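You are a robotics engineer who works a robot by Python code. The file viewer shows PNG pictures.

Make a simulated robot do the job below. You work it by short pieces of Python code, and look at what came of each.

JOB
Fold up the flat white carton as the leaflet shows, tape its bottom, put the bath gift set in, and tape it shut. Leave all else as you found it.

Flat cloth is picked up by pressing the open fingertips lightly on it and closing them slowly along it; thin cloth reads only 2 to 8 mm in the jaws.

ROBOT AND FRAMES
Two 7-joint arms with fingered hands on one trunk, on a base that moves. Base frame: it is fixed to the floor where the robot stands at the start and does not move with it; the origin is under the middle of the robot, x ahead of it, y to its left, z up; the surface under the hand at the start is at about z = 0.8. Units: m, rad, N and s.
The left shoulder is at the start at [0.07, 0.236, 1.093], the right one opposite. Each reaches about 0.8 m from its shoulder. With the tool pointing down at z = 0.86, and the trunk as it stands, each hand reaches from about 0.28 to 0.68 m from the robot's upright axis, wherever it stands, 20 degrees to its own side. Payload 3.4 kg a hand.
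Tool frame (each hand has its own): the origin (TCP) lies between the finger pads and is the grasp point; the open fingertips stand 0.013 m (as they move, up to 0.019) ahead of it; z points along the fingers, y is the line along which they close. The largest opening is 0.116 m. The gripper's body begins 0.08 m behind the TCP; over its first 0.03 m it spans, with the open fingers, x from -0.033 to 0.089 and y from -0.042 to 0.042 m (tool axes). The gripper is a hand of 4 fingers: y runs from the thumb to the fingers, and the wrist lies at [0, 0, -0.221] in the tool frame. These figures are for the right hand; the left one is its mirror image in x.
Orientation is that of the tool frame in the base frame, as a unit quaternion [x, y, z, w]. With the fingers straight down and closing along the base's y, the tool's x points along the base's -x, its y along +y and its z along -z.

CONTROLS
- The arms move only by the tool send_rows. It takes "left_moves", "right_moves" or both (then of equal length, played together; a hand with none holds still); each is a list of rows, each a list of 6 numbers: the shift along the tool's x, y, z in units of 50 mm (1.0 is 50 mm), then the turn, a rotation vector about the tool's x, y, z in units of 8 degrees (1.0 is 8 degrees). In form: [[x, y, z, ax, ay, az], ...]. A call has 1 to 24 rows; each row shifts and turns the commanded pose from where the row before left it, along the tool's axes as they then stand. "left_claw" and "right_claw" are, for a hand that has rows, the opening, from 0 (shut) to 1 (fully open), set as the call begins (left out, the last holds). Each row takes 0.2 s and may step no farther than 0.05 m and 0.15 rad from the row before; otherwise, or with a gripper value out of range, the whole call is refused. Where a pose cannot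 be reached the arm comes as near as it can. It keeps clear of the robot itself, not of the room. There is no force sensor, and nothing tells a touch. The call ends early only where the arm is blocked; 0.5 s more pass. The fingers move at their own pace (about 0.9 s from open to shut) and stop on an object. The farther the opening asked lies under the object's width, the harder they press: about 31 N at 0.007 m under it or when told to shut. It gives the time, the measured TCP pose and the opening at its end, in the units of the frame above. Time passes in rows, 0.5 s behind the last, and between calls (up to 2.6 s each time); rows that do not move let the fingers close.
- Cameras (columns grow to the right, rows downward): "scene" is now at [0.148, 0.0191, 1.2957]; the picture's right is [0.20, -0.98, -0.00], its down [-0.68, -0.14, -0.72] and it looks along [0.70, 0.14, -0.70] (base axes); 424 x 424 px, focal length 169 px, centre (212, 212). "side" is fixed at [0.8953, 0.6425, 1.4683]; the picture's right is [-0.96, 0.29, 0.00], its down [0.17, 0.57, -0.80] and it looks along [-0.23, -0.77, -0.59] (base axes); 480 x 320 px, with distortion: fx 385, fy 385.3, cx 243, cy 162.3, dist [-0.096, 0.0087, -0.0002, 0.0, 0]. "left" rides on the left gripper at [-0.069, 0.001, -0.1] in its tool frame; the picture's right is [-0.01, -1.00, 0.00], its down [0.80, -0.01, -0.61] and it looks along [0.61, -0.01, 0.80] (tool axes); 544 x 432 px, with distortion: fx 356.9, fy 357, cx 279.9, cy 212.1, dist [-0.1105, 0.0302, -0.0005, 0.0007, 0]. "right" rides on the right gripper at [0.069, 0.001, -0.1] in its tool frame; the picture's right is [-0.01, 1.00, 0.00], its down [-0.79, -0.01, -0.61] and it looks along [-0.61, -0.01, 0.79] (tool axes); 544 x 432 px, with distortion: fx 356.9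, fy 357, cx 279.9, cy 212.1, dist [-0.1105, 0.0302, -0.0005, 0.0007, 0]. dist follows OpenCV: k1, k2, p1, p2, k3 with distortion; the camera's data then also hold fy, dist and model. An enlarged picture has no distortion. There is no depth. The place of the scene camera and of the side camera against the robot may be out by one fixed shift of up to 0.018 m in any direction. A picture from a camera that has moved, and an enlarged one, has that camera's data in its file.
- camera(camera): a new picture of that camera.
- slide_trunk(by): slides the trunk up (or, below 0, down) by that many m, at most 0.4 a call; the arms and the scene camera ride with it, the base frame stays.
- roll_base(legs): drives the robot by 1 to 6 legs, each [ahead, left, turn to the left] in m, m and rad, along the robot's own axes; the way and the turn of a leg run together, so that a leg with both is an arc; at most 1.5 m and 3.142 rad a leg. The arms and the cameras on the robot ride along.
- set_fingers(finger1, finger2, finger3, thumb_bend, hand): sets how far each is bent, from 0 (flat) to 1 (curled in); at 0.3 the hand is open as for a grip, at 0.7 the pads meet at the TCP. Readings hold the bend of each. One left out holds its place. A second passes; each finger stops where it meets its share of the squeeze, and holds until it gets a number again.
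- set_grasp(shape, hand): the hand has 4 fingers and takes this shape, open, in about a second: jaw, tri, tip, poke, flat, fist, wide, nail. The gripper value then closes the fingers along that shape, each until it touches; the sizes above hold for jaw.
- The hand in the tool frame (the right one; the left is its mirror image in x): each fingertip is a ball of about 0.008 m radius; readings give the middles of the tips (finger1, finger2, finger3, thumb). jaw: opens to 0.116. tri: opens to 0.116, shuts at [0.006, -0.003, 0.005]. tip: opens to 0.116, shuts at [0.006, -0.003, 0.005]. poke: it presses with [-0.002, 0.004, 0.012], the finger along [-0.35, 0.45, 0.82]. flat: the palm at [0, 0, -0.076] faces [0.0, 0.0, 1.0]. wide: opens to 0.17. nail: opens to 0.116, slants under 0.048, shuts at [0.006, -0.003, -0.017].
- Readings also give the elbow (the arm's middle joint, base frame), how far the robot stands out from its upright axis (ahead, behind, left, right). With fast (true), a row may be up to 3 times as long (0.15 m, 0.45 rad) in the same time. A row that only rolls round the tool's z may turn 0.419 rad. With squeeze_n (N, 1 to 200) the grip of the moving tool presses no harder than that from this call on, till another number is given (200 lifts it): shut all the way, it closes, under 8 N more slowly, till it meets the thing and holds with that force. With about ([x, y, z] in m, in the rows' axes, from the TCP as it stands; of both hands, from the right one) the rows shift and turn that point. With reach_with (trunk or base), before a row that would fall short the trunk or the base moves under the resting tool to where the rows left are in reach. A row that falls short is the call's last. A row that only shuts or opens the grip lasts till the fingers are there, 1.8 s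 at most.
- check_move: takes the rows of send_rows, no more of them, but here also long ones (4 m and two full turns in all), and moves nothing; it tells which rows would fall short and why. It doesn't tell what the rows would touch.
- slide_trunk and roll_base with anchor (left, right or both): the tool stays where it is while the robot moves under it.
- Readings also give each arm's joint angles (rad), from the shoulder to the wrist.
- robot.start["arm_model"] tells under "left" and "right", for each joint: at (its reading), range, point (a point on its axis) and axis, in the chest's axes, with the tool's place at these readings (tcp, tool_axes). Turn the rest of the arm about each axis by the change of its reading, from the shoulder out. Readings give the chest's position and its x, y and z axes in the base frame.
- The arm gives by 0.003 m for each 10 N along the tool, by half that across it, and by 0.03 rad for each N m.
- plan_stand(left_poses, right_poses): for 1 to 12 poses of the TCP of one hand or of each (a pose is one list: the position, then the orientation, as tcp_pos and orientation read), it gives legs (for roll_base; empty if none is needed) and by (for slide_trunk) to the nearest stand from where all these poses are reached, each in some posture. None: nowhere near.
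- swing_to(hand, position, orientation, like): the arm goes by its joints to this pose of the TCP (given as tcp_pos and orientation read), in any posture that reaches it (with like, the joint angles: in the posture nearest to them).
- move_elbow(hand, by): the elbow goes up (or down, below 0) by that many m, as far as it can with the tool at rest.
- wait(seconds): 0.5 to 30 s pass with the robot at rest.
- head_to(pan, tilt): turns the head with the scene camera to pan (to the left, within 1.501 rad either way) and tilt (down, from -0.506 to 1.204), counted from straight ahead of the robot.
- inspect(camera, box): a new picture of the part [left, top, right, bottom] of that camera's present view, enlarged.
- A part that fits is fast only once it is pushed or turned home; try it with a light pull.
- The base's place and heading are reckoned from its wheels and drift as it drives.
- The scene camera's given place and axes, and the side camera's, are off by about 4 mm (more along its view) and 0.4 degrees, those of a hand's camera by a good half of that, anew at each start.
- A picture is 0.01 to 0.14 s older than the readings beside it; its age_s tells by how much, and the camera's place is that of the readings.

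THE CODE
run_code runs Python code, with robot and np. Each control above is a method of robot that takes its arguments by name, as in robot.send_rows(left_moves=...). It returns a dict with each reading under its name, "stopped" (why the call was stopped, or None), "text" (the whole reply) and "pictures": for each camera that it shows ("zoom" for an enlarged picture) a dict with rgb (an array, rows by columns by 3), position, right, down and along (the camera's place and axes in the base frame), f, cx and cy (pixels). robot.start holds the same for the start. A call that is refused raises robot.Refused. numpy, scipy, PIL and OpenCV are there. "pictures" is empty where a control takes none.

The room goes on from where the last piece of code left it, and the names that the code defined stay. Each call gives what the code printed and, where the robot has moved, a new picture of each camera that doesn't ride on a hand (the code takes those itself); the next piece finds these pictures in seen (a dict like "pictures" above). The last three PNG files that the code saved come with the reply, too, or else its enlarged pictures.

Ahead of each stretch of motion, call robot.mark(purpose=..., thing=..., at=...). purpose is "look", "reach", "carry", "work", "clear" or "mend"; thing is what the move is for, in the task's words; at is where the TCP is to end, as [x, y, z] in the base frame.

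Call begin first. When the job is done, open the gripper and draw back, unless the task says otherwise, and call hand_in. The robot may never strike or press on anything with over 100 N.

Request:
begin()

```text
The code runs in /workdir/runs/start0.
time_s: 0.0
left_tcp_pos: [0.53, 0.2494, 1.0339]
left_orientation: [0.0, 1.0, 0.0, -0.001]
left_finger_gap: 0.116
left_shape: jaw
left_bend: [0.3, 0.3, 0.3, 0.3]
left_fingertips: [[-0.0193, 0.0657, 0.005], [0.0195, 0.0648, 0.0048], [0.0187, -0.0655, 0.0057], [-0.0202, -0.0659, 0.0048]]
left_joint angles: [1.672, 0.714, -1.201, 1.363, -1.587, 2.012, -0.911]
left_elbow: [0.2947, 0.3927, 1.1291]
right_tcp_pos: [0.3719, -0.1742, 0.9955]
right_orientation: [0.0, 1.0, 0.001, 0.0]
right_finger_gap: 0.116
right_shape: jaw
right_bend: [0.3, 0.3, 0.3, 0.3]
right_fingertips: [[0.0183, 0.0665, 0.0052], [-0.0188, 0.066, 0.0053], [-0.0187, -0.0656, 0.0048], [0.0193, -0.0658, 0.0051]]
right_joint angles: [1.44, 0.86, -1.004, 2.133, -1.386, 2.011, 2.861]
right_elbow: [0.2676, -0.4288, 1.0831]
trunk travel left (down, up): [-0.6, 0.34]
robot x, y, heading: [-0.0021, 0.002, 0.001]
stands out: [0.625, 0.263, 0.468, 0.5]
chest position: [0.0033, 0.0003, 1.0934]
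chest axes: [[1.0, 0.0, -0.0029], [0.0, 1.0, -0.0001], [0.0029, 0.0001, 1.0]]
head pan, tilt: [0.199, 0.766]
at 0 s; pictures: scene, side
```

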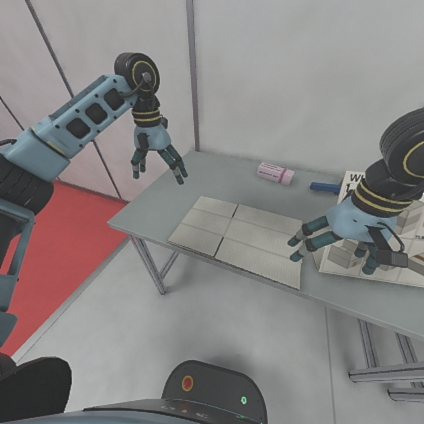

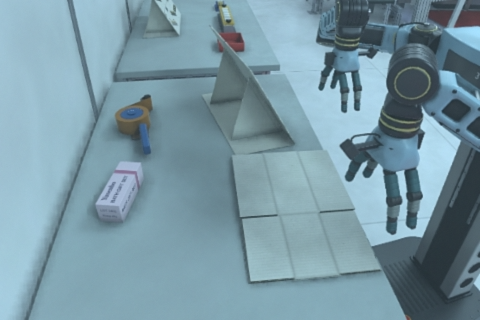

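```python
from PIL import Image
import os
print(robot.start.keys())
print(robot.start['arm_model'])
def save(p,name,scale=1):
    im=Image.fromarray(np.asarray(p['rgb']).astype(np.uint8))
    if scale!=1: im=im.resize((int(im.width*scale),int(im.height*scale)),Image.LANCZOS)
    im.save(name)
r=robot.inspect(camera='scene',box=[290,150,424,300]); save(r['pictures']['zoom'],'a.png'); print(r['text'])
r=robot.inspect(camera='side',box=[200,130,400,300]); save(r['pictures']['zoom'],'b.png')
r=robot.camera(camera='right'); save(r['pictures']['right'],'c.png',1.5);print(r['text'])
```

```text
dict_keys(['stopped', 'text', 'time_s', 'left_tcp_pos', 'left_orientation', 'left_finger_gap', 'left_shape', 'left_bend', 'left_fingertips', 'left_joint angles', 'left_elbow', 'right_tcp_pos', 'right_orientation', 'right_finger_gap', 'right_shape', 'right_bend', 'right_fingertips', 'right_joint angles', 'right_elbow', 'trunk travel left (down, up)', 'robot x, y, heading', 'stands out', 'chest position', 'chest axes', 'head pan, tilt', 'pictures', 'arm_model'])
{'left': {'at': [1.67203, 0.71384, -1.20079, 1.36275, -1.58563, 2.01167, -0.91106], 'range': [[-1.15192, 2.96706], [-0.40143, 2.56563], [-2.56563, 2.56563], [0.03491, 2.51327], [-2.86234, 2.86234], [-2.00713, 2.00713], [-3.00197, 3.00197]], 'point': [[0.0668, 0.1691, 0.0003], [0.0668, 0.236, 0.0003], [0.1285, 0.2897, 0.0068], [0.2887, 0.3949, 0.0339], [0.3757, 0.3636, 0.0754], [0.5227, 0.2492, 0.1642], [0.523, 0.2492, 0.1092]], 'axis': [[0.0, -1.0, -0.0001], [-0.1039, -0.0001, 0.9946], [-0.7518, -0.6547, -0.0786], [0.3324, -0.2733, -0.9027], [-0.7125, 0.5543, -0.4302], [0.6129, 0.7902, 0.003], [-0.0048, -0.0001, 1.0]], 'slides': [False, False, False, False, False, False, False], 'tcp': [0.5238, 0.2492, -0.0572], 'tool_axes': [[-1.0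, 0.0, -0.0048], [0.0, 1.0, 0.0001], [0.0048, 0.0001, -1.0]]}, 'right': {'at': [1.44025, 0.86062, -1.00304, 2.13349, -1.38579, 2.01027, 2.86025], 'range': [[-1.15192, 2.96706], [-0.40143, 2.56563], [-2.56563, 2.56563], [0.03491, 2.51327], [-2.86234, 2.86234], [-2.00713, 2.00713], [-3.00197, 3.00197]], 'point': [[0.0668, -0.1693, 0.0003], [0.0668, -0.2362, 0.0003], [0.1199, -0.2984, -0.0065], [0.2638, -0.4278, -0.0095], [0.3144, -0.3533, 0.0369], [0.3659, -0.1739, 0.1249], [0.3661, -0.1739, 0.0699]], 'axis': [[0.0, -1.0, -0.0001], [-0.1272, 0.0001, -0.9919], [0.6467, -0.7582, -0.083], [-0.2972, -0.3507, 0.8881], [0.2492, 0.8694, 0.4267], [-0.9607, 0.2777, -0.0047], [0.0049, 0.0, -1.0]], 'slides': [False, False, False, False, False, False, False], 'tcp': [0.367, -0.1739, -0.0965], 'tool_axes': [[-1.0, 0.0, -0.0049], [0.0, 1.0, 0.0], [0.0049, 0.0, -1.0]]}}
2.83 times; it has an f, cx and cy of its own
taken
at 0 s; pictures: a.png, b.png, c.png
```

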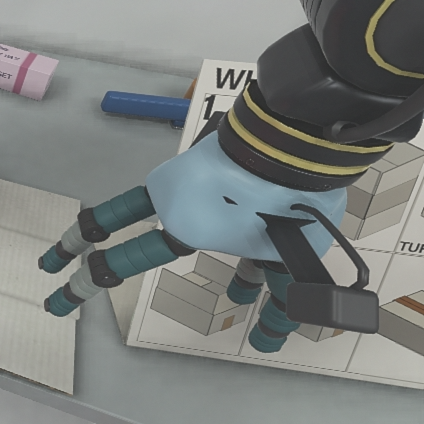

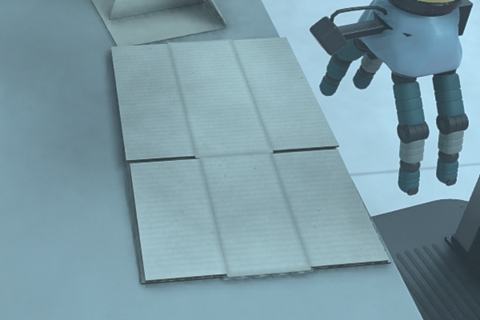

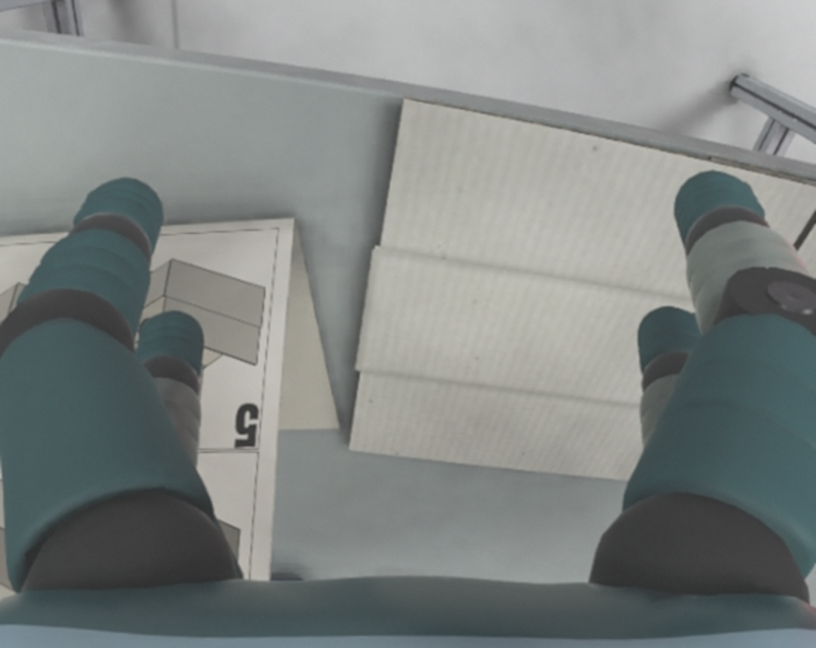

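```python
P={}
r=robot.inspect(camera='scene',box=[160,180,320,300]); P['sc_carton']=r['pictures']['zoom']; save(r['pictures']['zoom'],'a.png',2); print({k:v for k,v in r['pictures']['zoom'].items() if k!='rgb'})
r=robot.inspect(camera='side',box=[80,85,190,230]); P['side_tape']=r['pictures']['zoom'];save(r['pictures']['zoom'],'b.png',2);print({k:v for k,v in r['pictures']['zoom'].items() if k!='rgb'})
r=robot.camera(camera='left'); P['l0']=r['pictures']['left']; save(r['pictures']['left'],'c.png',1.5);print({k:v for k,v in r['pictures']['left'].items() if k!='rgb'})
```

```text
{'position': array([0.148 , 0.0191, 1.2957]), 'right': array([ 1.981e-01, -9.802e-01, -5.000e-04]), 'down': array([-0.6817, -0.1374, -0.7186]), 'along': array([ 0.7043,  0.1427, -0.6954]), 'f': 447.4, 'cx': 137.8, 'cy': 137.8, 'age_s': 0.035}
{'position': array([0.8953, 0.6425, 1.4683]), 'right': array([-0.9578,  0.2873,  0.    ]), 'down': array([ 0.1708,  0.5694, -0.8042]), 'along': array([-0.231 , -0.7703, -0.5944]), 'f': 832.5, 'cx': 477.3, 'cy': 170.6, 'age_s': 0.042}
{'position': array([0.5978, 0.251 , 1.1313]), 'right': array([ 0.0088, -1.    ,  0.0022]), 'down': array([-0.7946, -0.0056,  0.6071]), 'along': array([-0.607 , -0.007 , -0.7947]), 'f': 356.9, 'cx': 279.9, 'cy': 212.1, 'fy': 357.0, 'dist': array([-0.1105,  0.0302, -0.0005,  0.0007,  0.    ]), 'model': 'radial', 'age_s': 0.045}
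at 0 s; pictures: a.png, b.png, c.png
```

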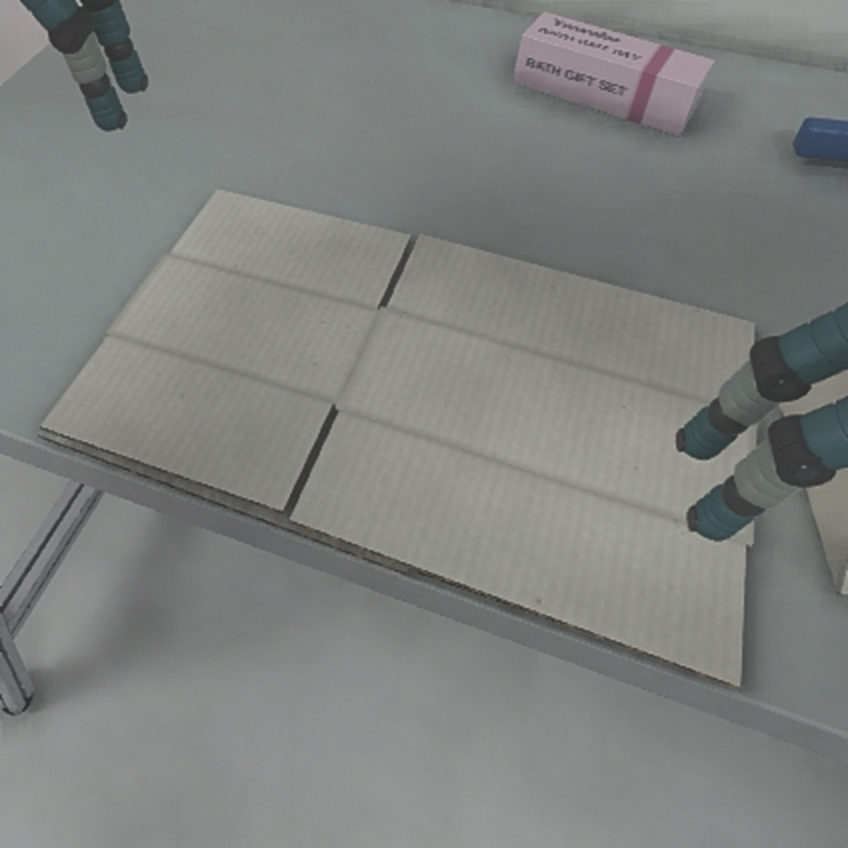

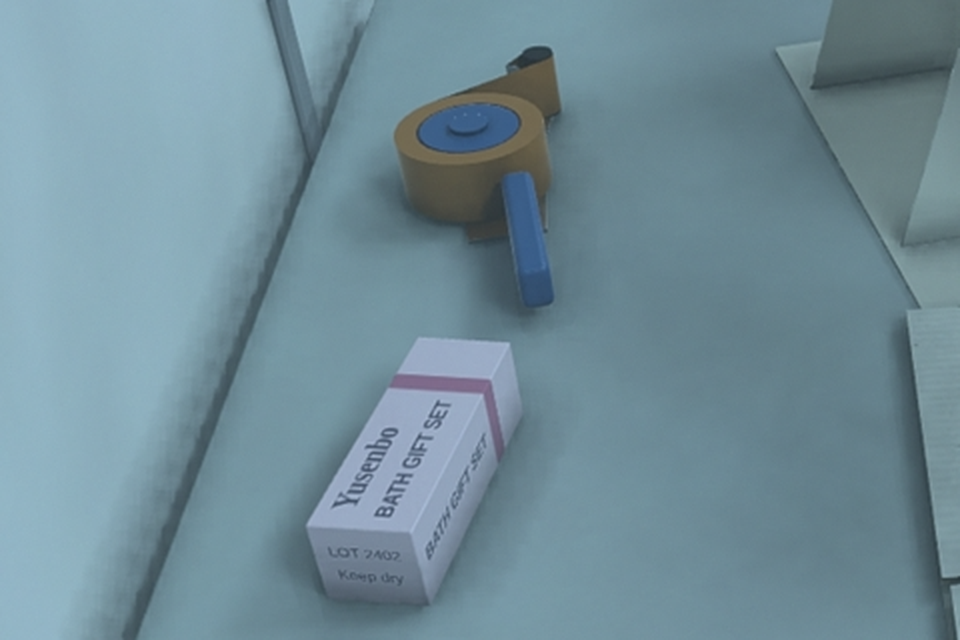

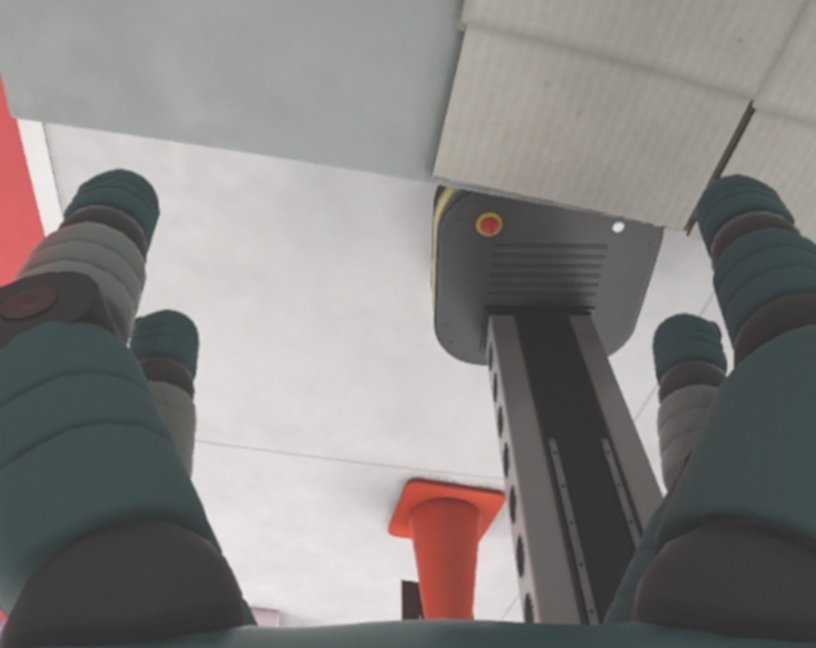

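```python
import cv2
from scipy.spatial.transform import Rotation as Rot, Slerp
np.set_printoptions(precision=4,suppress=True,linewidth=160)
def ray(p,u,v):
    f=p['f']; fy=p.get('fy',f)
    if 'dist' in p and p['dist'] is not None:
        K=np.array([[f,0,p['cx']],[0,fy,p['cy']],[0,0,1.]])
        x,y=cv2.undistortPoints(np.array([[[u,v]]],float),K,np.array(p['dist'],float)).ravel()
    else: x=(u-p['cx'])/f; y=(v-p['cy'])/fy
    d=np.array(p['along'])+x*np.array(p['right'])+y*np.array(p['down'])
    return np.array(p['position']),d/np.linalg.norm(d)
def onz(p,u,v,z,s=1):
    o,d=ray(p,(u+.5)/s-.5,(v+.5)/s-.5); return o+d*(z-o[2])/d[2]
def tri(*obs):
    A=np.zeros((3,3));b=np.zeros(3);rs=[]
    for p,u,v,s in obs:
        o,d=ray(p,(u+.5)/s-.5,(v+.5)/s-.5);M=np.eye(3)-np.outer(d,d);A+=M;b+=M@o;rs.append((o,M))
    x=np.linalg.solve(A,b)
    return x,[round(float(np.linalg.norm(M@(x-o))),4) for o,M in rs]
def proj(p,X,s=1):
    X=np.atleast_2d(np.array(X,float))-np.array(p['position'])
    z=X@np.array(p['along']);x=X@np.array(p['right'])/z;y=X@np.array(p['down'])/z
    if 'dist' in p and p['dist'] is not None:
        k1,k2,p1,p2,k3=p['dist'];r2=x*x+y*y;g=1+k1*r2+k2*r2**2+k3*r2**3
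        x,y=x*g+2*p1*x*y+p2*(r2+2*x*x),y*g+p1*(r2+2*y*y)+2*p2*x*y
    return np.c_[(p['f']*x+p['cx']+.5)*s-.5,(p.get('fy',p['f'])*y+p['cy']+.5)*s-.5]
r=robot.inspect(camera='side',box=[200,130,400,300]);P['side_carton']=r['pictures']['zoom']; save(P['side_carton'],'a.png',2)
sc=P['sc_carton'];sd=P['side_carton']
for n,a,b in [('nearleft',(40,430),(388,261)),('farleft',(218,190),(144,279)),('farright',(755,322),(112,46)),('nearright',(742,684),(287,38)),('slot near',(336,406),(274,151)),('slot far',(383,307),(196,157))]:
    print(n,tri((sc,*a,2),(sd,*b,1)))
```

```text
nearleft (array([0.4685, 0.2414, 0.8084]), [0.0033, 0.0033])
farleft (array([0.7411, 0.1871, 0.8088]), [0.0045, 0.0045])
farright (array([ 0.6607, -0.2401,  0.8162]), [0.0047, 0.0047])
nearright (array([ 0.3828, -0.185 ,  0.8157]), [0.0024, 0.0024])
slot near (array([0.5199, 0.0509, 0.8183]), [0.0031, 0.0031])
slot far (array([0.6212, 0.0303, 0.8156]), [0.0038, 0.0038])
at 0 s; pictures: a.png
```

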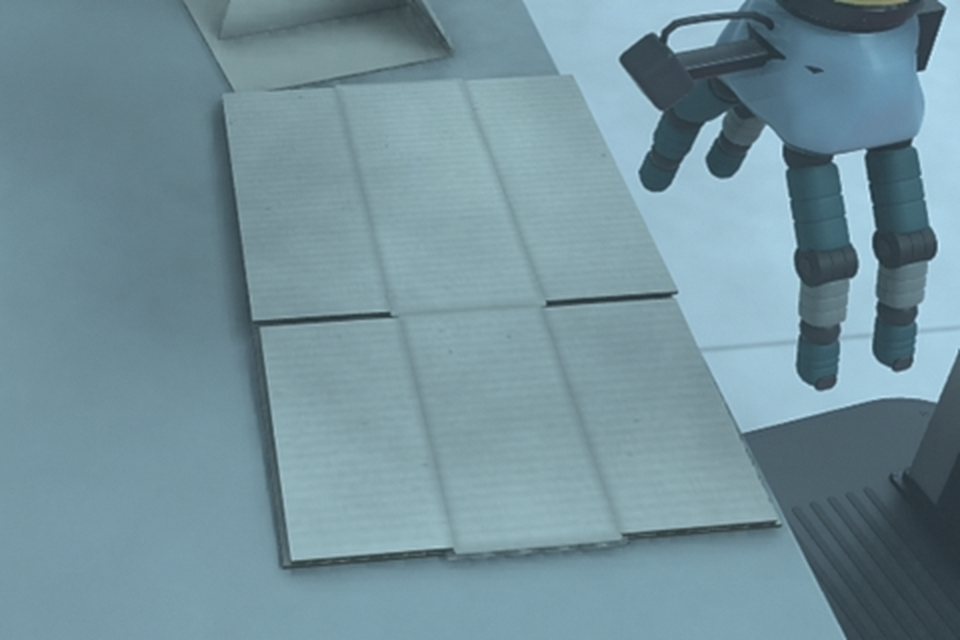

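```python
S={}
def upd(r):
    for k,v in r.items():
        if k not in('pictures','text'): S[k]=v
    return r
upd(robot.start)
def pose(h): return np.array(S[h+'_tcp_pos'],float),Rot.from_quat(S[h+'_orientation'])
def rows_between(p0,R0,p1,R1,n):
    rows=[];sl=Slerp([0,1],Rot.concatenate([R0,R1]));p,R=p0,R0
    for i in range(1,n+1):
        t=i/n;q=p0+(p1-p0)*t;Q=sl(t)
        rows.append(list(R.inv().apply(q-p)/0.05)+list((R.inv()*Q).as_rotvec()/np.radians(8)));p,R=q,Q
    return [[float(x) for x in r] for r in rows]
robot.mark(purpose='look',thing='leaflet',at=list(S['right_tcp_pos']))
r=upd(robot.head_to(pan=-0.75,tilt=0.72)); print(r['text'])
```

```text
time_s: 1.6
left_tcp_pos: [0.5301, 0.2491, 1.0338]
left_orientation: [0.0, 1.0, 0.0, -0.001]
left_finger_gap: 0.116
left_shape: jaw
left_bend: [0.3, 0.3, 0.3, 0.3]
left_fingertips: [[-0.0193, 0.0657, 0.005], [0.0195, 0.0648, 0.0048], [0.0187, -0.0655, 0.0057], [-0.0202, -0.0659, 0.0048]]
left_joint angles: [1.672, 0.712, -1.201, 1.361, -1.585, 2.012, -0.911]
left_elbow: [0.2947, 0.3927, 1.1291]
right_tcp_pos: [0.3718, -0.1744, 0.9954]
right_orientation: [0.0, 1.0, 0.001, 0.0]
right_finger_gap: 0.116
right_shape: jaw
right_bend: [0.3, 0.3, 0.3, 0.3]
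right_fingertips: [[0.0183, 0.0665, 0.0052], [-0.0188, 0.066, 0.0053], [-0.0187, -0.0656, 0.0048], [0.0193, -0.0658, 0.0051]]
right_joint angles: [1.44, 0.86, -1.004, 2.133, -1.386, 2.011, 2.861]
right_elbow: [0.2676, -0.4288, 1.0831]
trunk travel left (down, up): [-0.6, 0.34]
robot x, y, heading: [-0.0021, 0.002, 0.001]
stands out: [0.626, 0.263, 0.468, 0.5]
chest position: [0.0033, 0.0003, 1.0934]
chest axes: [[1.0, 0.0, -0.0029], [0.0, 1.0, -0.0001], [0.0029, 0.0001, 1.0]]
head pan, tilt: [-0.749, 0.721]
at 2 s; pictures: scene, side
```

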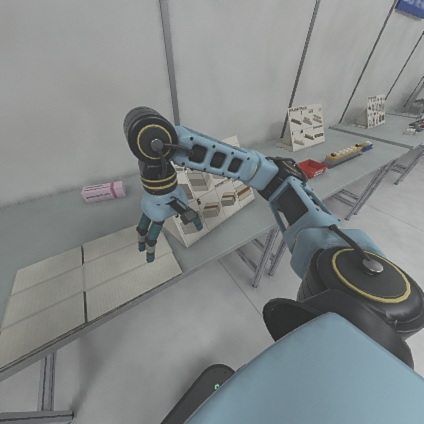

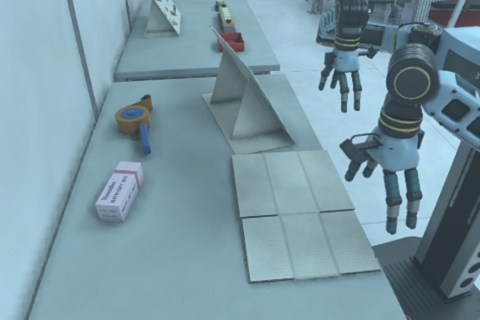

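```python
p,R=pose('right')
tgt=np.array([0.17,-0.42,1.0]); R1=Rot.from_euler('z',-0.5)*R
rows=rows_between(p,R,tgt,R1,8)
print(robot.check_move(right_moves=rows)['text'])
```

```text
right hand would fall short: row 6 (row 6: joint 4 at its end (1 is at the shoulder); short by 0.02 m and 0.035 rad; another posture of the arm reaches the last pose; with reach_with the robot looks for a place from which the rows are in reach)
right fingertips at the last pose, as now bent (base frame): [[0.185, -0.352, 0.995], [0.218, -0.371, 0.995], [0.155, -0.487, 0.995], [0.122, -0.468, 0.995]]
at 2 s; pictures: scene, side
```

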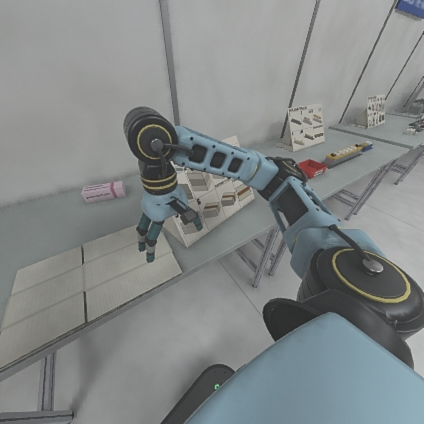

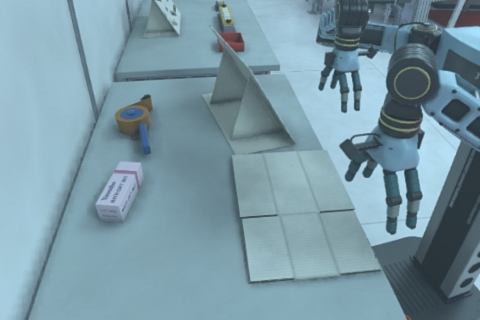

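```python
p,R=pose('right')
for tgt,yaw in [([0.22,-0.53,1.0],-0.6),([0.25,-0.55,1.0],-0.3),([0.2,-0.56,1.02],-0.8)]:
    tgt=np.array(tgt); R1=Rot.from_euler('z',yaw)*R
    rows=rows_between(p,R,tgt,R1,10)
    print(robot.check_move(right_moves=rows)['text'])
# leaflet corners
r=robot.camera(camera='scene');s1=r['pictures']['scene'];r=robot.camera(camera='side');s2=r['pictures']['side']
print(onz(s2,293,143,0.8),onz(s2,202,96,0.8),onz(s2,234,154,0.8))
print(tri((s1,237,135,1),(s2,212,27,1)))
```

```text
every row is in reach
right fingertips at the last pose, as now bent (base frame): [[0.241, -0.464, 0.995], [0.273, -0.486, 0.995], [0.198, -0.595, 0.995], [0.167, -0.573, 0.995]]
every row is in reach
right fingertips at the last pose, as now bent (base frame): [[0.251, -0.481, 0.995], [0.287, -0.492, 0.995], [0.248, -0.618, 0.995], [0.212, -0.607, 0.995]]
every row is in reach
right fingertips at the last pose, as now bent (base frame): [[0.234, -0.5, 1.015], [0.261, -0.527, 1.015], [0.166, -0.619, 1.015], [0.139, -0.592, 1.015]]
[ 0.456 -0.276  0.8  ] [ 0.6633 -0.6771  0.8   ] [ 0.6495 -0.2716  0.8   ]
(array([ 0.6143, -0.6693,  1.0646]), [0.0023, 0.0023])
at 2 s; pictures: scene, side
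```

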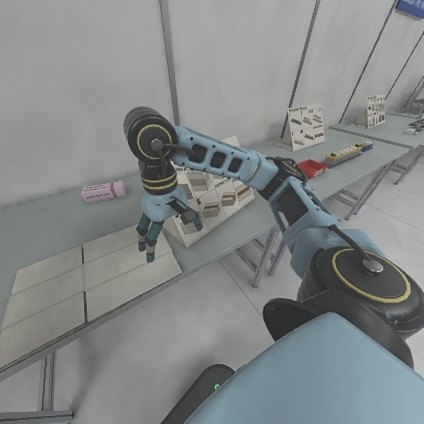

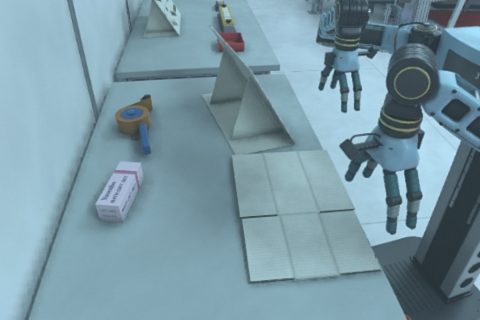

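```python
p,R=pose('right')
tgt=np.array([0.22,-0.53,1.0]); R1=Rot.from_euler('z',-0.6)*R
robot.mark(purpose='look',thing='leaflet',at=list(tgt))
r=upd(robot.send_rows(right_moves=rows_between(p,R,tgt,R1,10))); print(r['text'])
r=robot.inspect(camera='scene',box=[130,125,270,255]); P['leaf']=r['pictures']['zoom']; save(P['leaf'],'a.png',2)
r=robot.camera(camera='right'); save(r['pictures']['right'],'c.png',1.5)
```

```text
time_s: 4.8
left_tcp_pos: [0.5293, 0.2474, 1.0336]
left_orientation: [0.0, 1.0, 0.0, -0.001]
left_finger_gap: 0.116
left_shape: jaw
left_bend: [0.3, 0.3, 0.3, 0.3]
left_fingertips: [[-0.0193, 0.0657, 0.005], [0.0195, 0.0648, 0.0048], [0.0187, -0.0655, 0.0057], [-0.0202, -0.0659, 0.0048]]
left_joint angles: [1.667, 0.712, -1.203, 1.358, -1.588, 2.007, -0.915]
left_elbow: [0.2921, 0.3936, 1.1269]
right_tcp_pos: [0.2212, -0.5316, 1.0008]
right_orientation: [0.295, 0.955, 0.001, 0.001]
right_finger_gap: 0.116
right_shape: jaw
right_bend: [0.3, 0.3, 0.3, 0.3]
right_fingertips: [[0.0183, 0.0665, 0.0052], [-0.0188, 0.066, 0.0053], [-0.0187, -0.0656, 0.0048], [0.0193, -0.0658, 0.0051]]
right_joint angles: [1.213, 2.272, -0.99, 2.032, -1.227, 1.726, 2.025]
right_elbow: [-0.0728, -0.4609, 1.1638]
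right joints allow a turn about the tool's z of: [1.047, -5.061]
trunk travel left (down, up): [-0.6, 0.34]
robot x, y, heading: [-0.0021, 0.002, 0.001]
stands out: [0.626, 0.263, 0.467, 0.609]
chest position: [0.0033, -0.0007, 1.0961]
chest axes: [[1.0, 0.0, -0.0017], [0.0, 1.0, 0.0008], [0.0017, -0.0008, 1.0]]
head pan, tilt: [-0.749, 0.721]
at 5 s; pictures: scene, side, a.png, c.png
```

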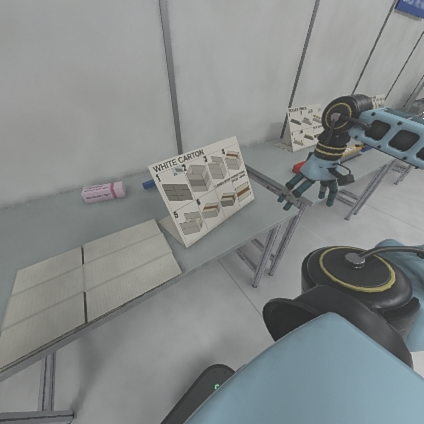

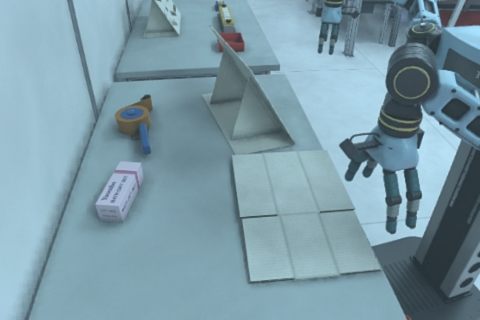

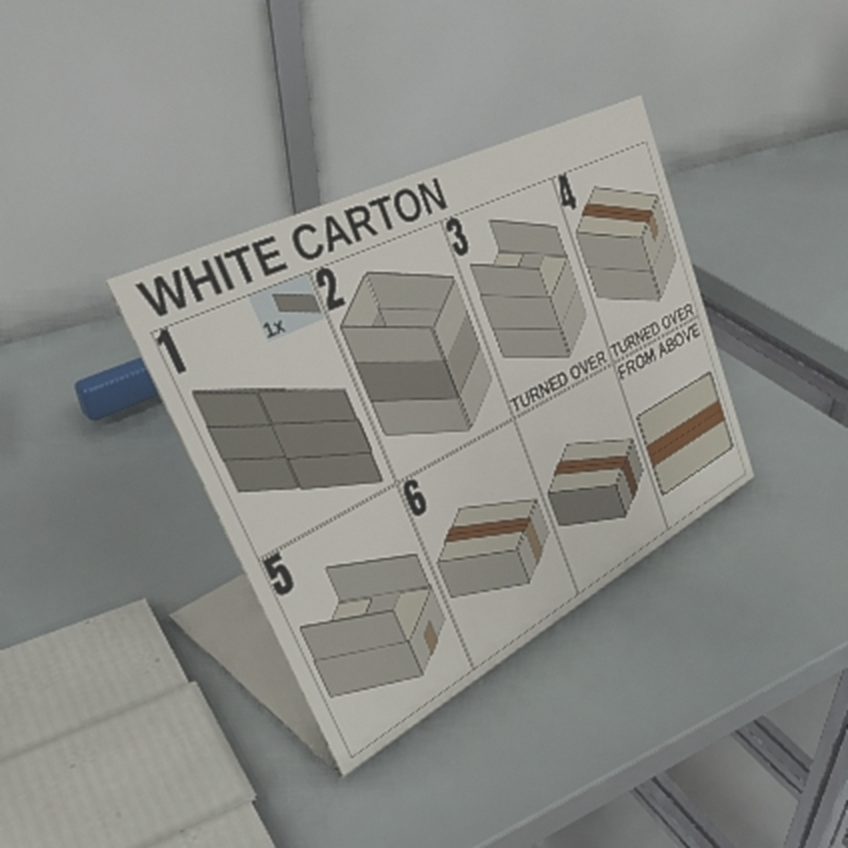

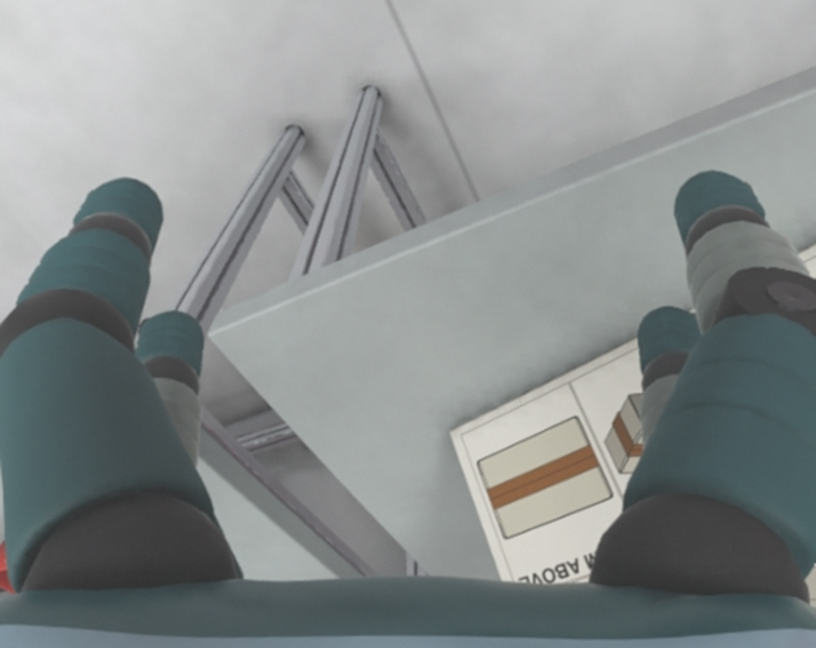

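```python
r=robot.inspect(camera='scene',box=[150,145,220,215]); save(r['pictures']['zoom'],'a.png',2)
r=robot.inspect(camera='scene',box=[190,140,260,210]); save(r['pictures']['zoom'],'b.png',2)
r=robot.inspect(camera='scene',box=[170,175,250,250]); save(r['pictures']['zoom'],'c.png',2)
```

```text
at 5 s; pictures: a.png, b.png, c.png
```

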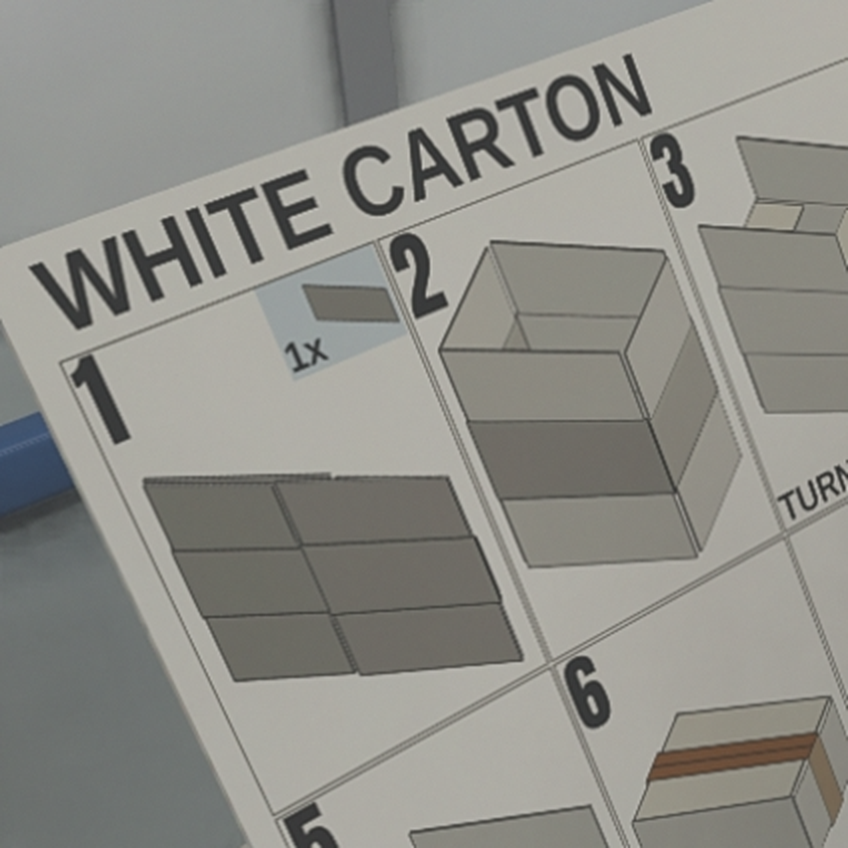

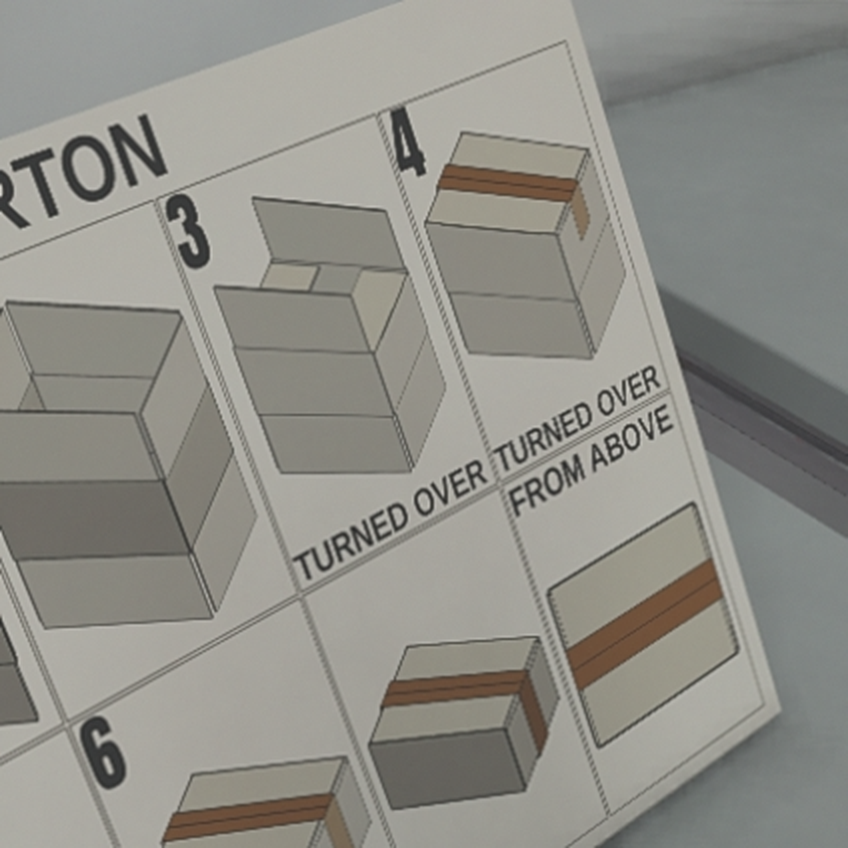

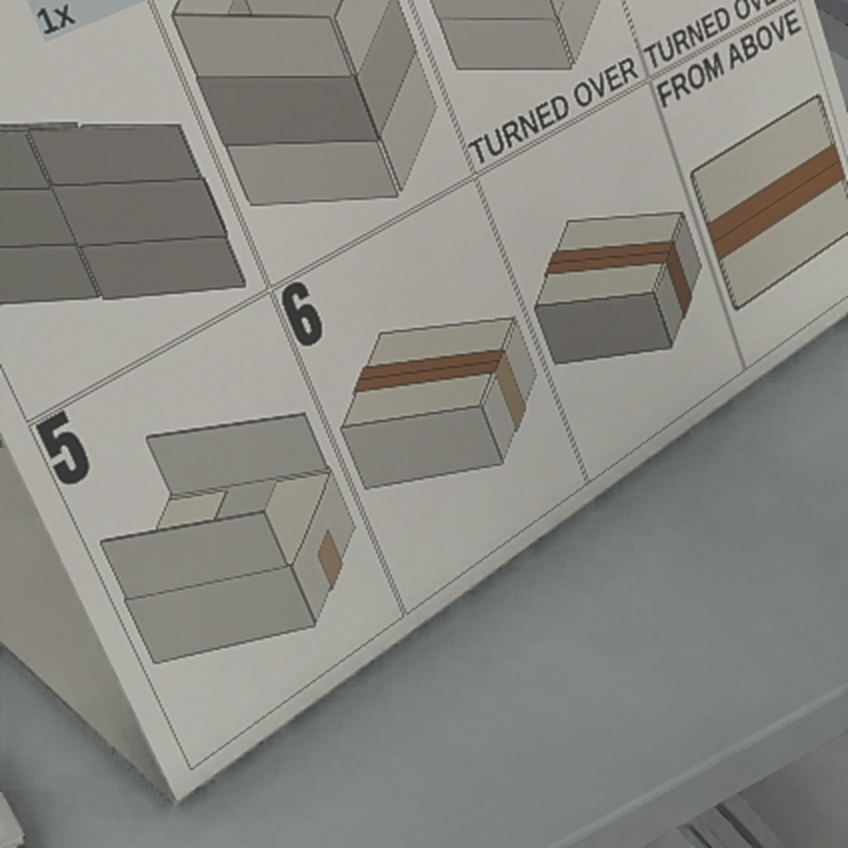

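```python
r=robot.inspect(camera='side',box=[95,88,180,160]); P['side_gun']=r['pictures']['zoom']; save(r['pictures']['zoom'],'a.png',2.5)
r=robot.inspect(camera='side',box=[235,235,325,295]); save(r['pictures']['zoom'],'b.png',2)
r=robot.inspect(camera='side',box=[305,235,395,295]); save(r['pictures']['zoom'],'c.png',2)
```

```text
at 5 s; pictures: a.png, b.png, c.png
```

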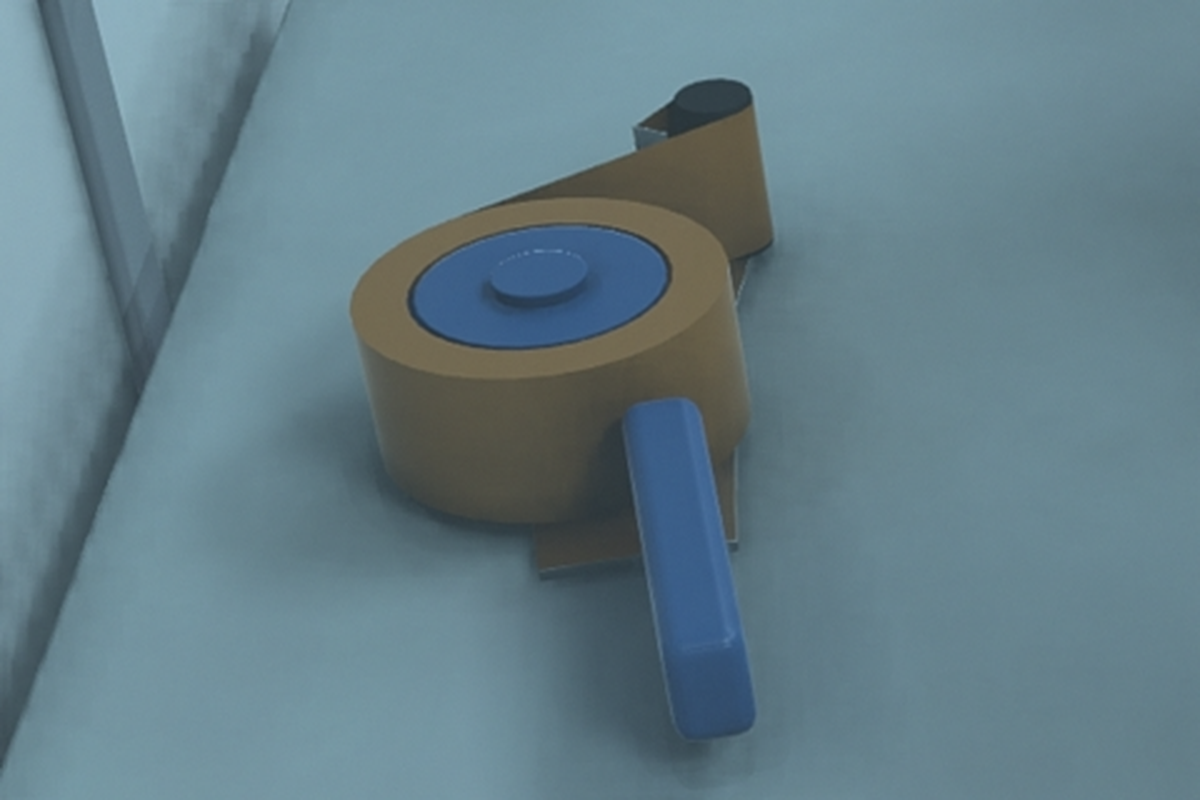

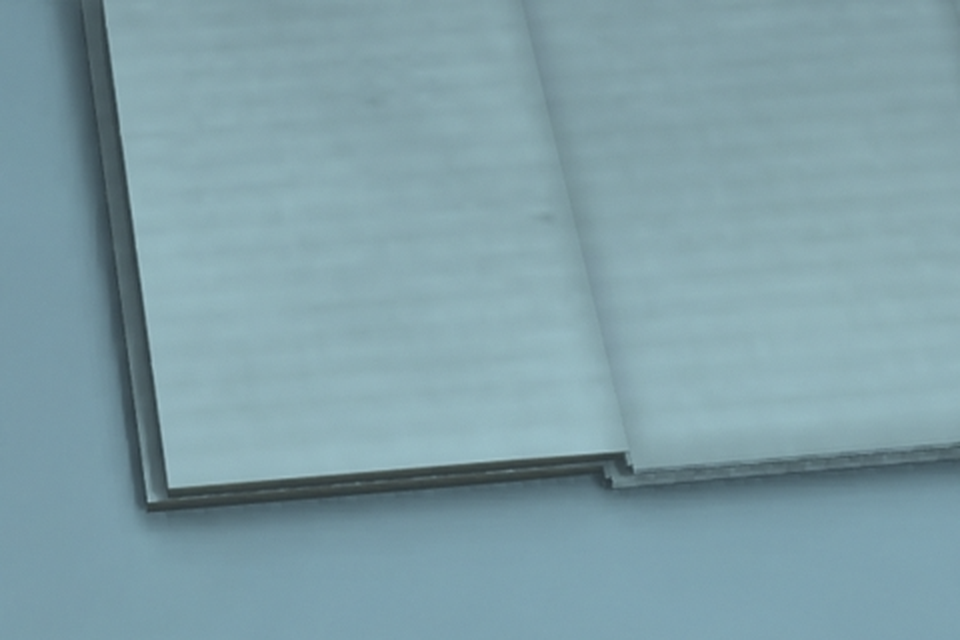

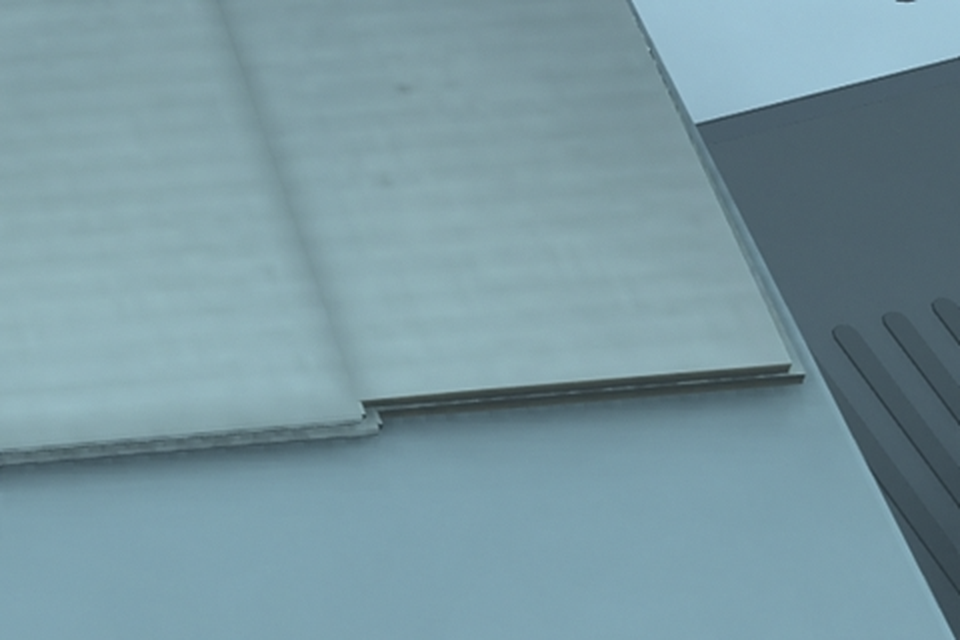

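```python
r=robot.inspect(camera='scene',box=[55,285,125,355]); P['e1']=r['pictures']['zoom']; save(r['pictures']['zoom'],'a.png',2.5)
r=robot.inspect(camera='scene',box=[118,245,188,315]); P['e2']=r['pictures']['zoom'];save(r['pictures']['zoom'],'b.png',2.5)
r=robot.inspect(camera='left',box=[280,70,500,200]); P['e3']=r['pictures']['zoom'];save(r['pictures']['zoom'],'c.png',2)
```

```text
at 5 s; pictures: a.png, b.png, c.png
```

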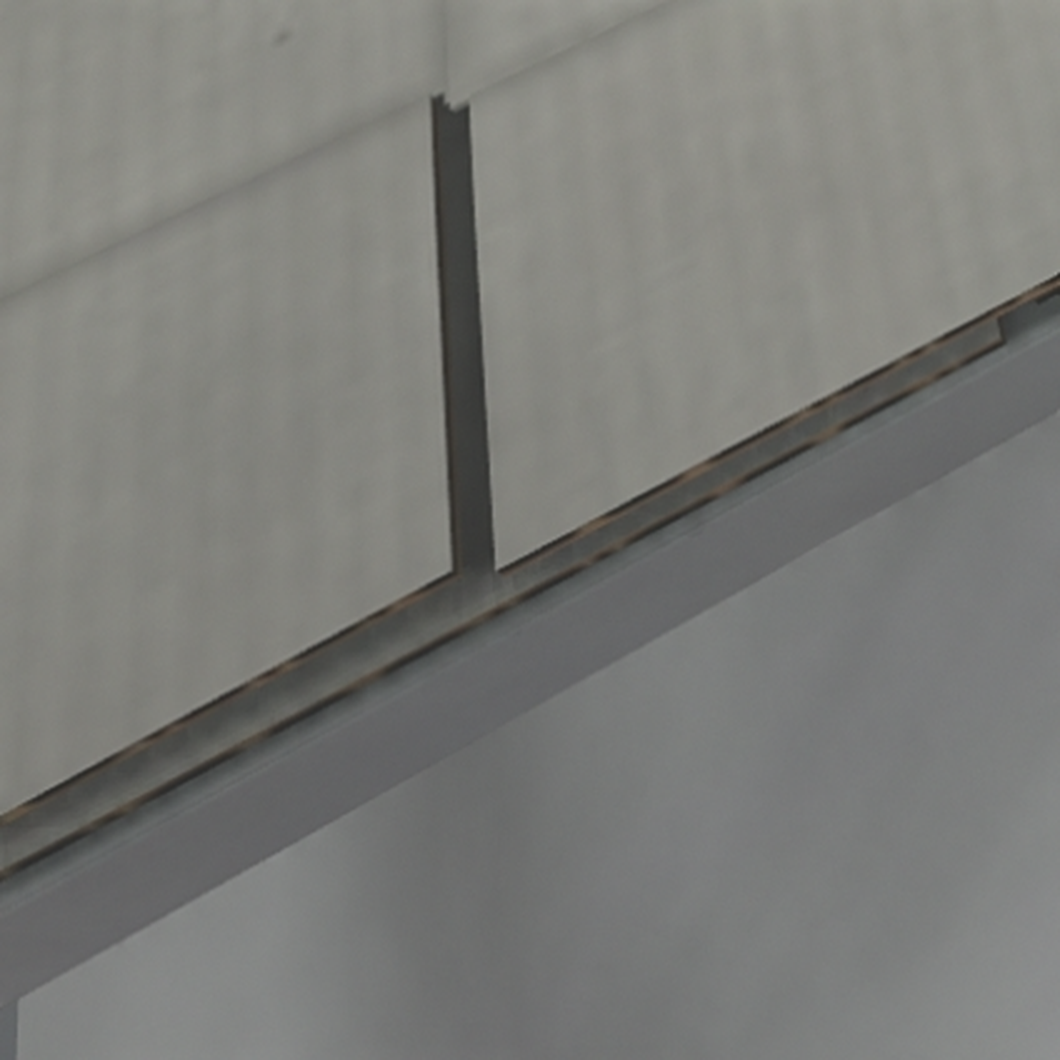

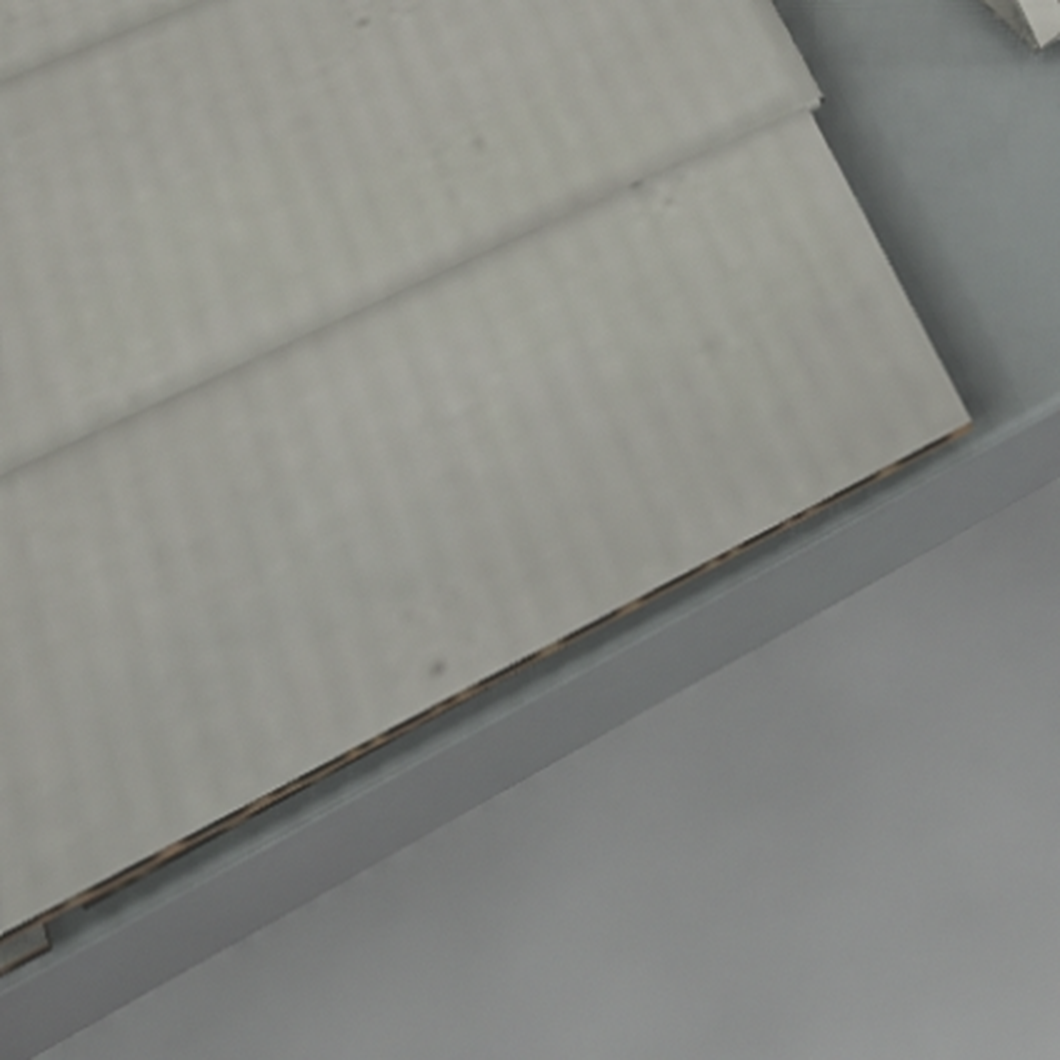

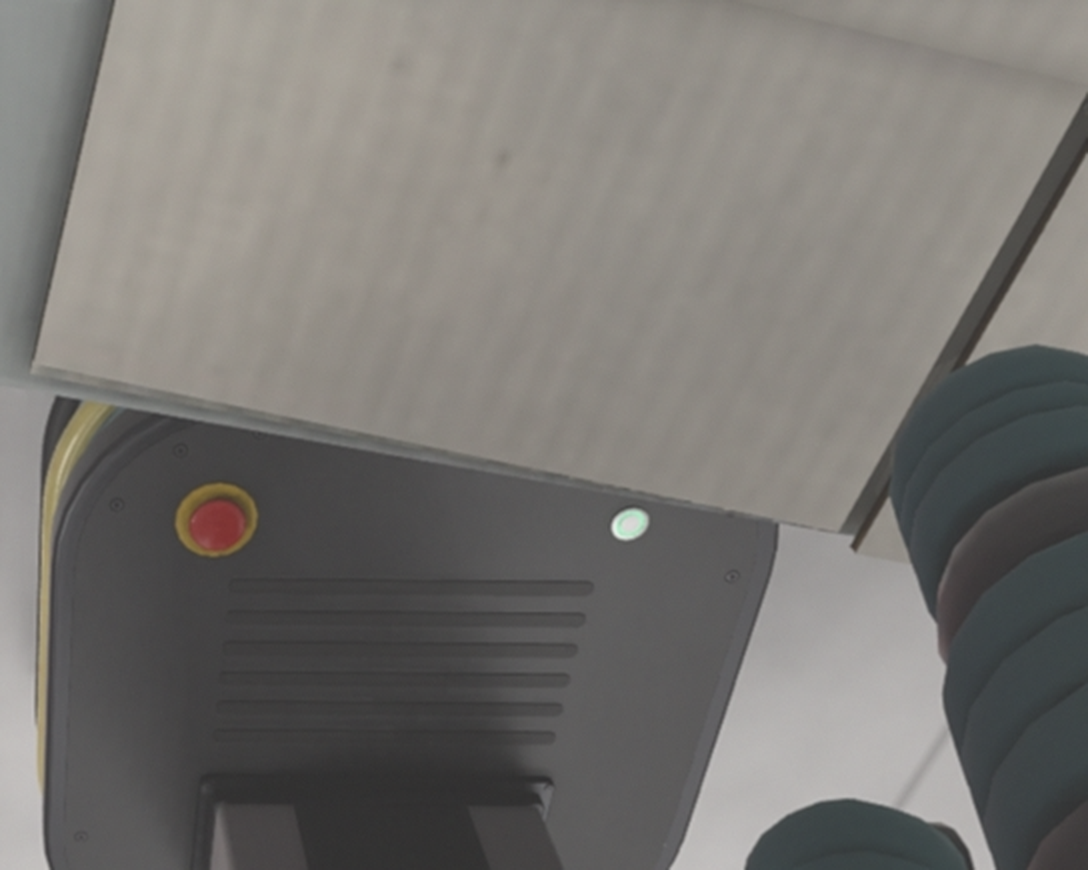

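```python
r=robot.inspect(camera='scene',box=[0,210,200,380]); P['sc2']=r['pictures']['zoom']; save(P['sc2'],'a.png',2.5)
e1=P['e1'];e2=P['e2'];e3=P['e3']
print('slot root',tri((e1,440,97,2.5),(e3,1088,92,2)))
print('short flap corner',tri((e1,455,571,2.5),(e3,838,531,2)))
print('long flap corner',tri((e1,497,572,2.5),(e3,854,548,2)))
print('nearleft',tri((P['sc_carton'],40,428,2),(e3,33,366,2)))
for z in [0.795,0.8,0.805,0.81,0.815]:
    print(z,onz(e1,497,572,z,2.5),onz(e1,1000,341,z,2.5),onz(e1,0,866,z,2.5),onz(e2,970,421,z,2.5))
```

```text
slot root (array([0.5228, 0.0537, 0.8192]), [0.0005, 0.0005])
short flap corner (array([0.4357, 0.0716, 0.8196]), [0.0002, 0.0002])
long flap corner (array([0.4314, 0.0667, 0.8189]), [0.0003, 0.0003])
nearleft (array([0.4662, 0.2414, 0.8116]), [0.0016, 0.0016])
0.795 [0.4464 0.0737 0.795 ] [ 0.4243 -0.0038  0.795 ] [0.4553 0.1432 0.795 ] [ 0.3942 -0.1876  0.795 ]
0.8 [0.4432 0.0723 0.8   ] [ 0.4214 -0.0044  0.8   ] [0.4521 0.1411 0.8   ] [ 0.3916 -0.1864  0.8   ]
0.805 [0.44   0.0709 0.805 ] [ 0.4184 -0.005   0.805 ] [0.4488 0.139  0.805 ] [ 0.3889 -0.1852  0.805 ]
0.81 [0.4369 0.0695 0.81  ] [ 0.4155 -0.0057  0.81  ] [0.4456 0.1369 0.81  ] [ 0.3863 -0.1841  0.81  ]
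0.815 [0.4337 0.0681 0.815 ] [ 0.4125 -0.0063  0.815 ] [0.4423 0.1348 0.815 ] [ 0.3836 -0.1829  0.815 ]
at 5 s; pictures: a.png
```

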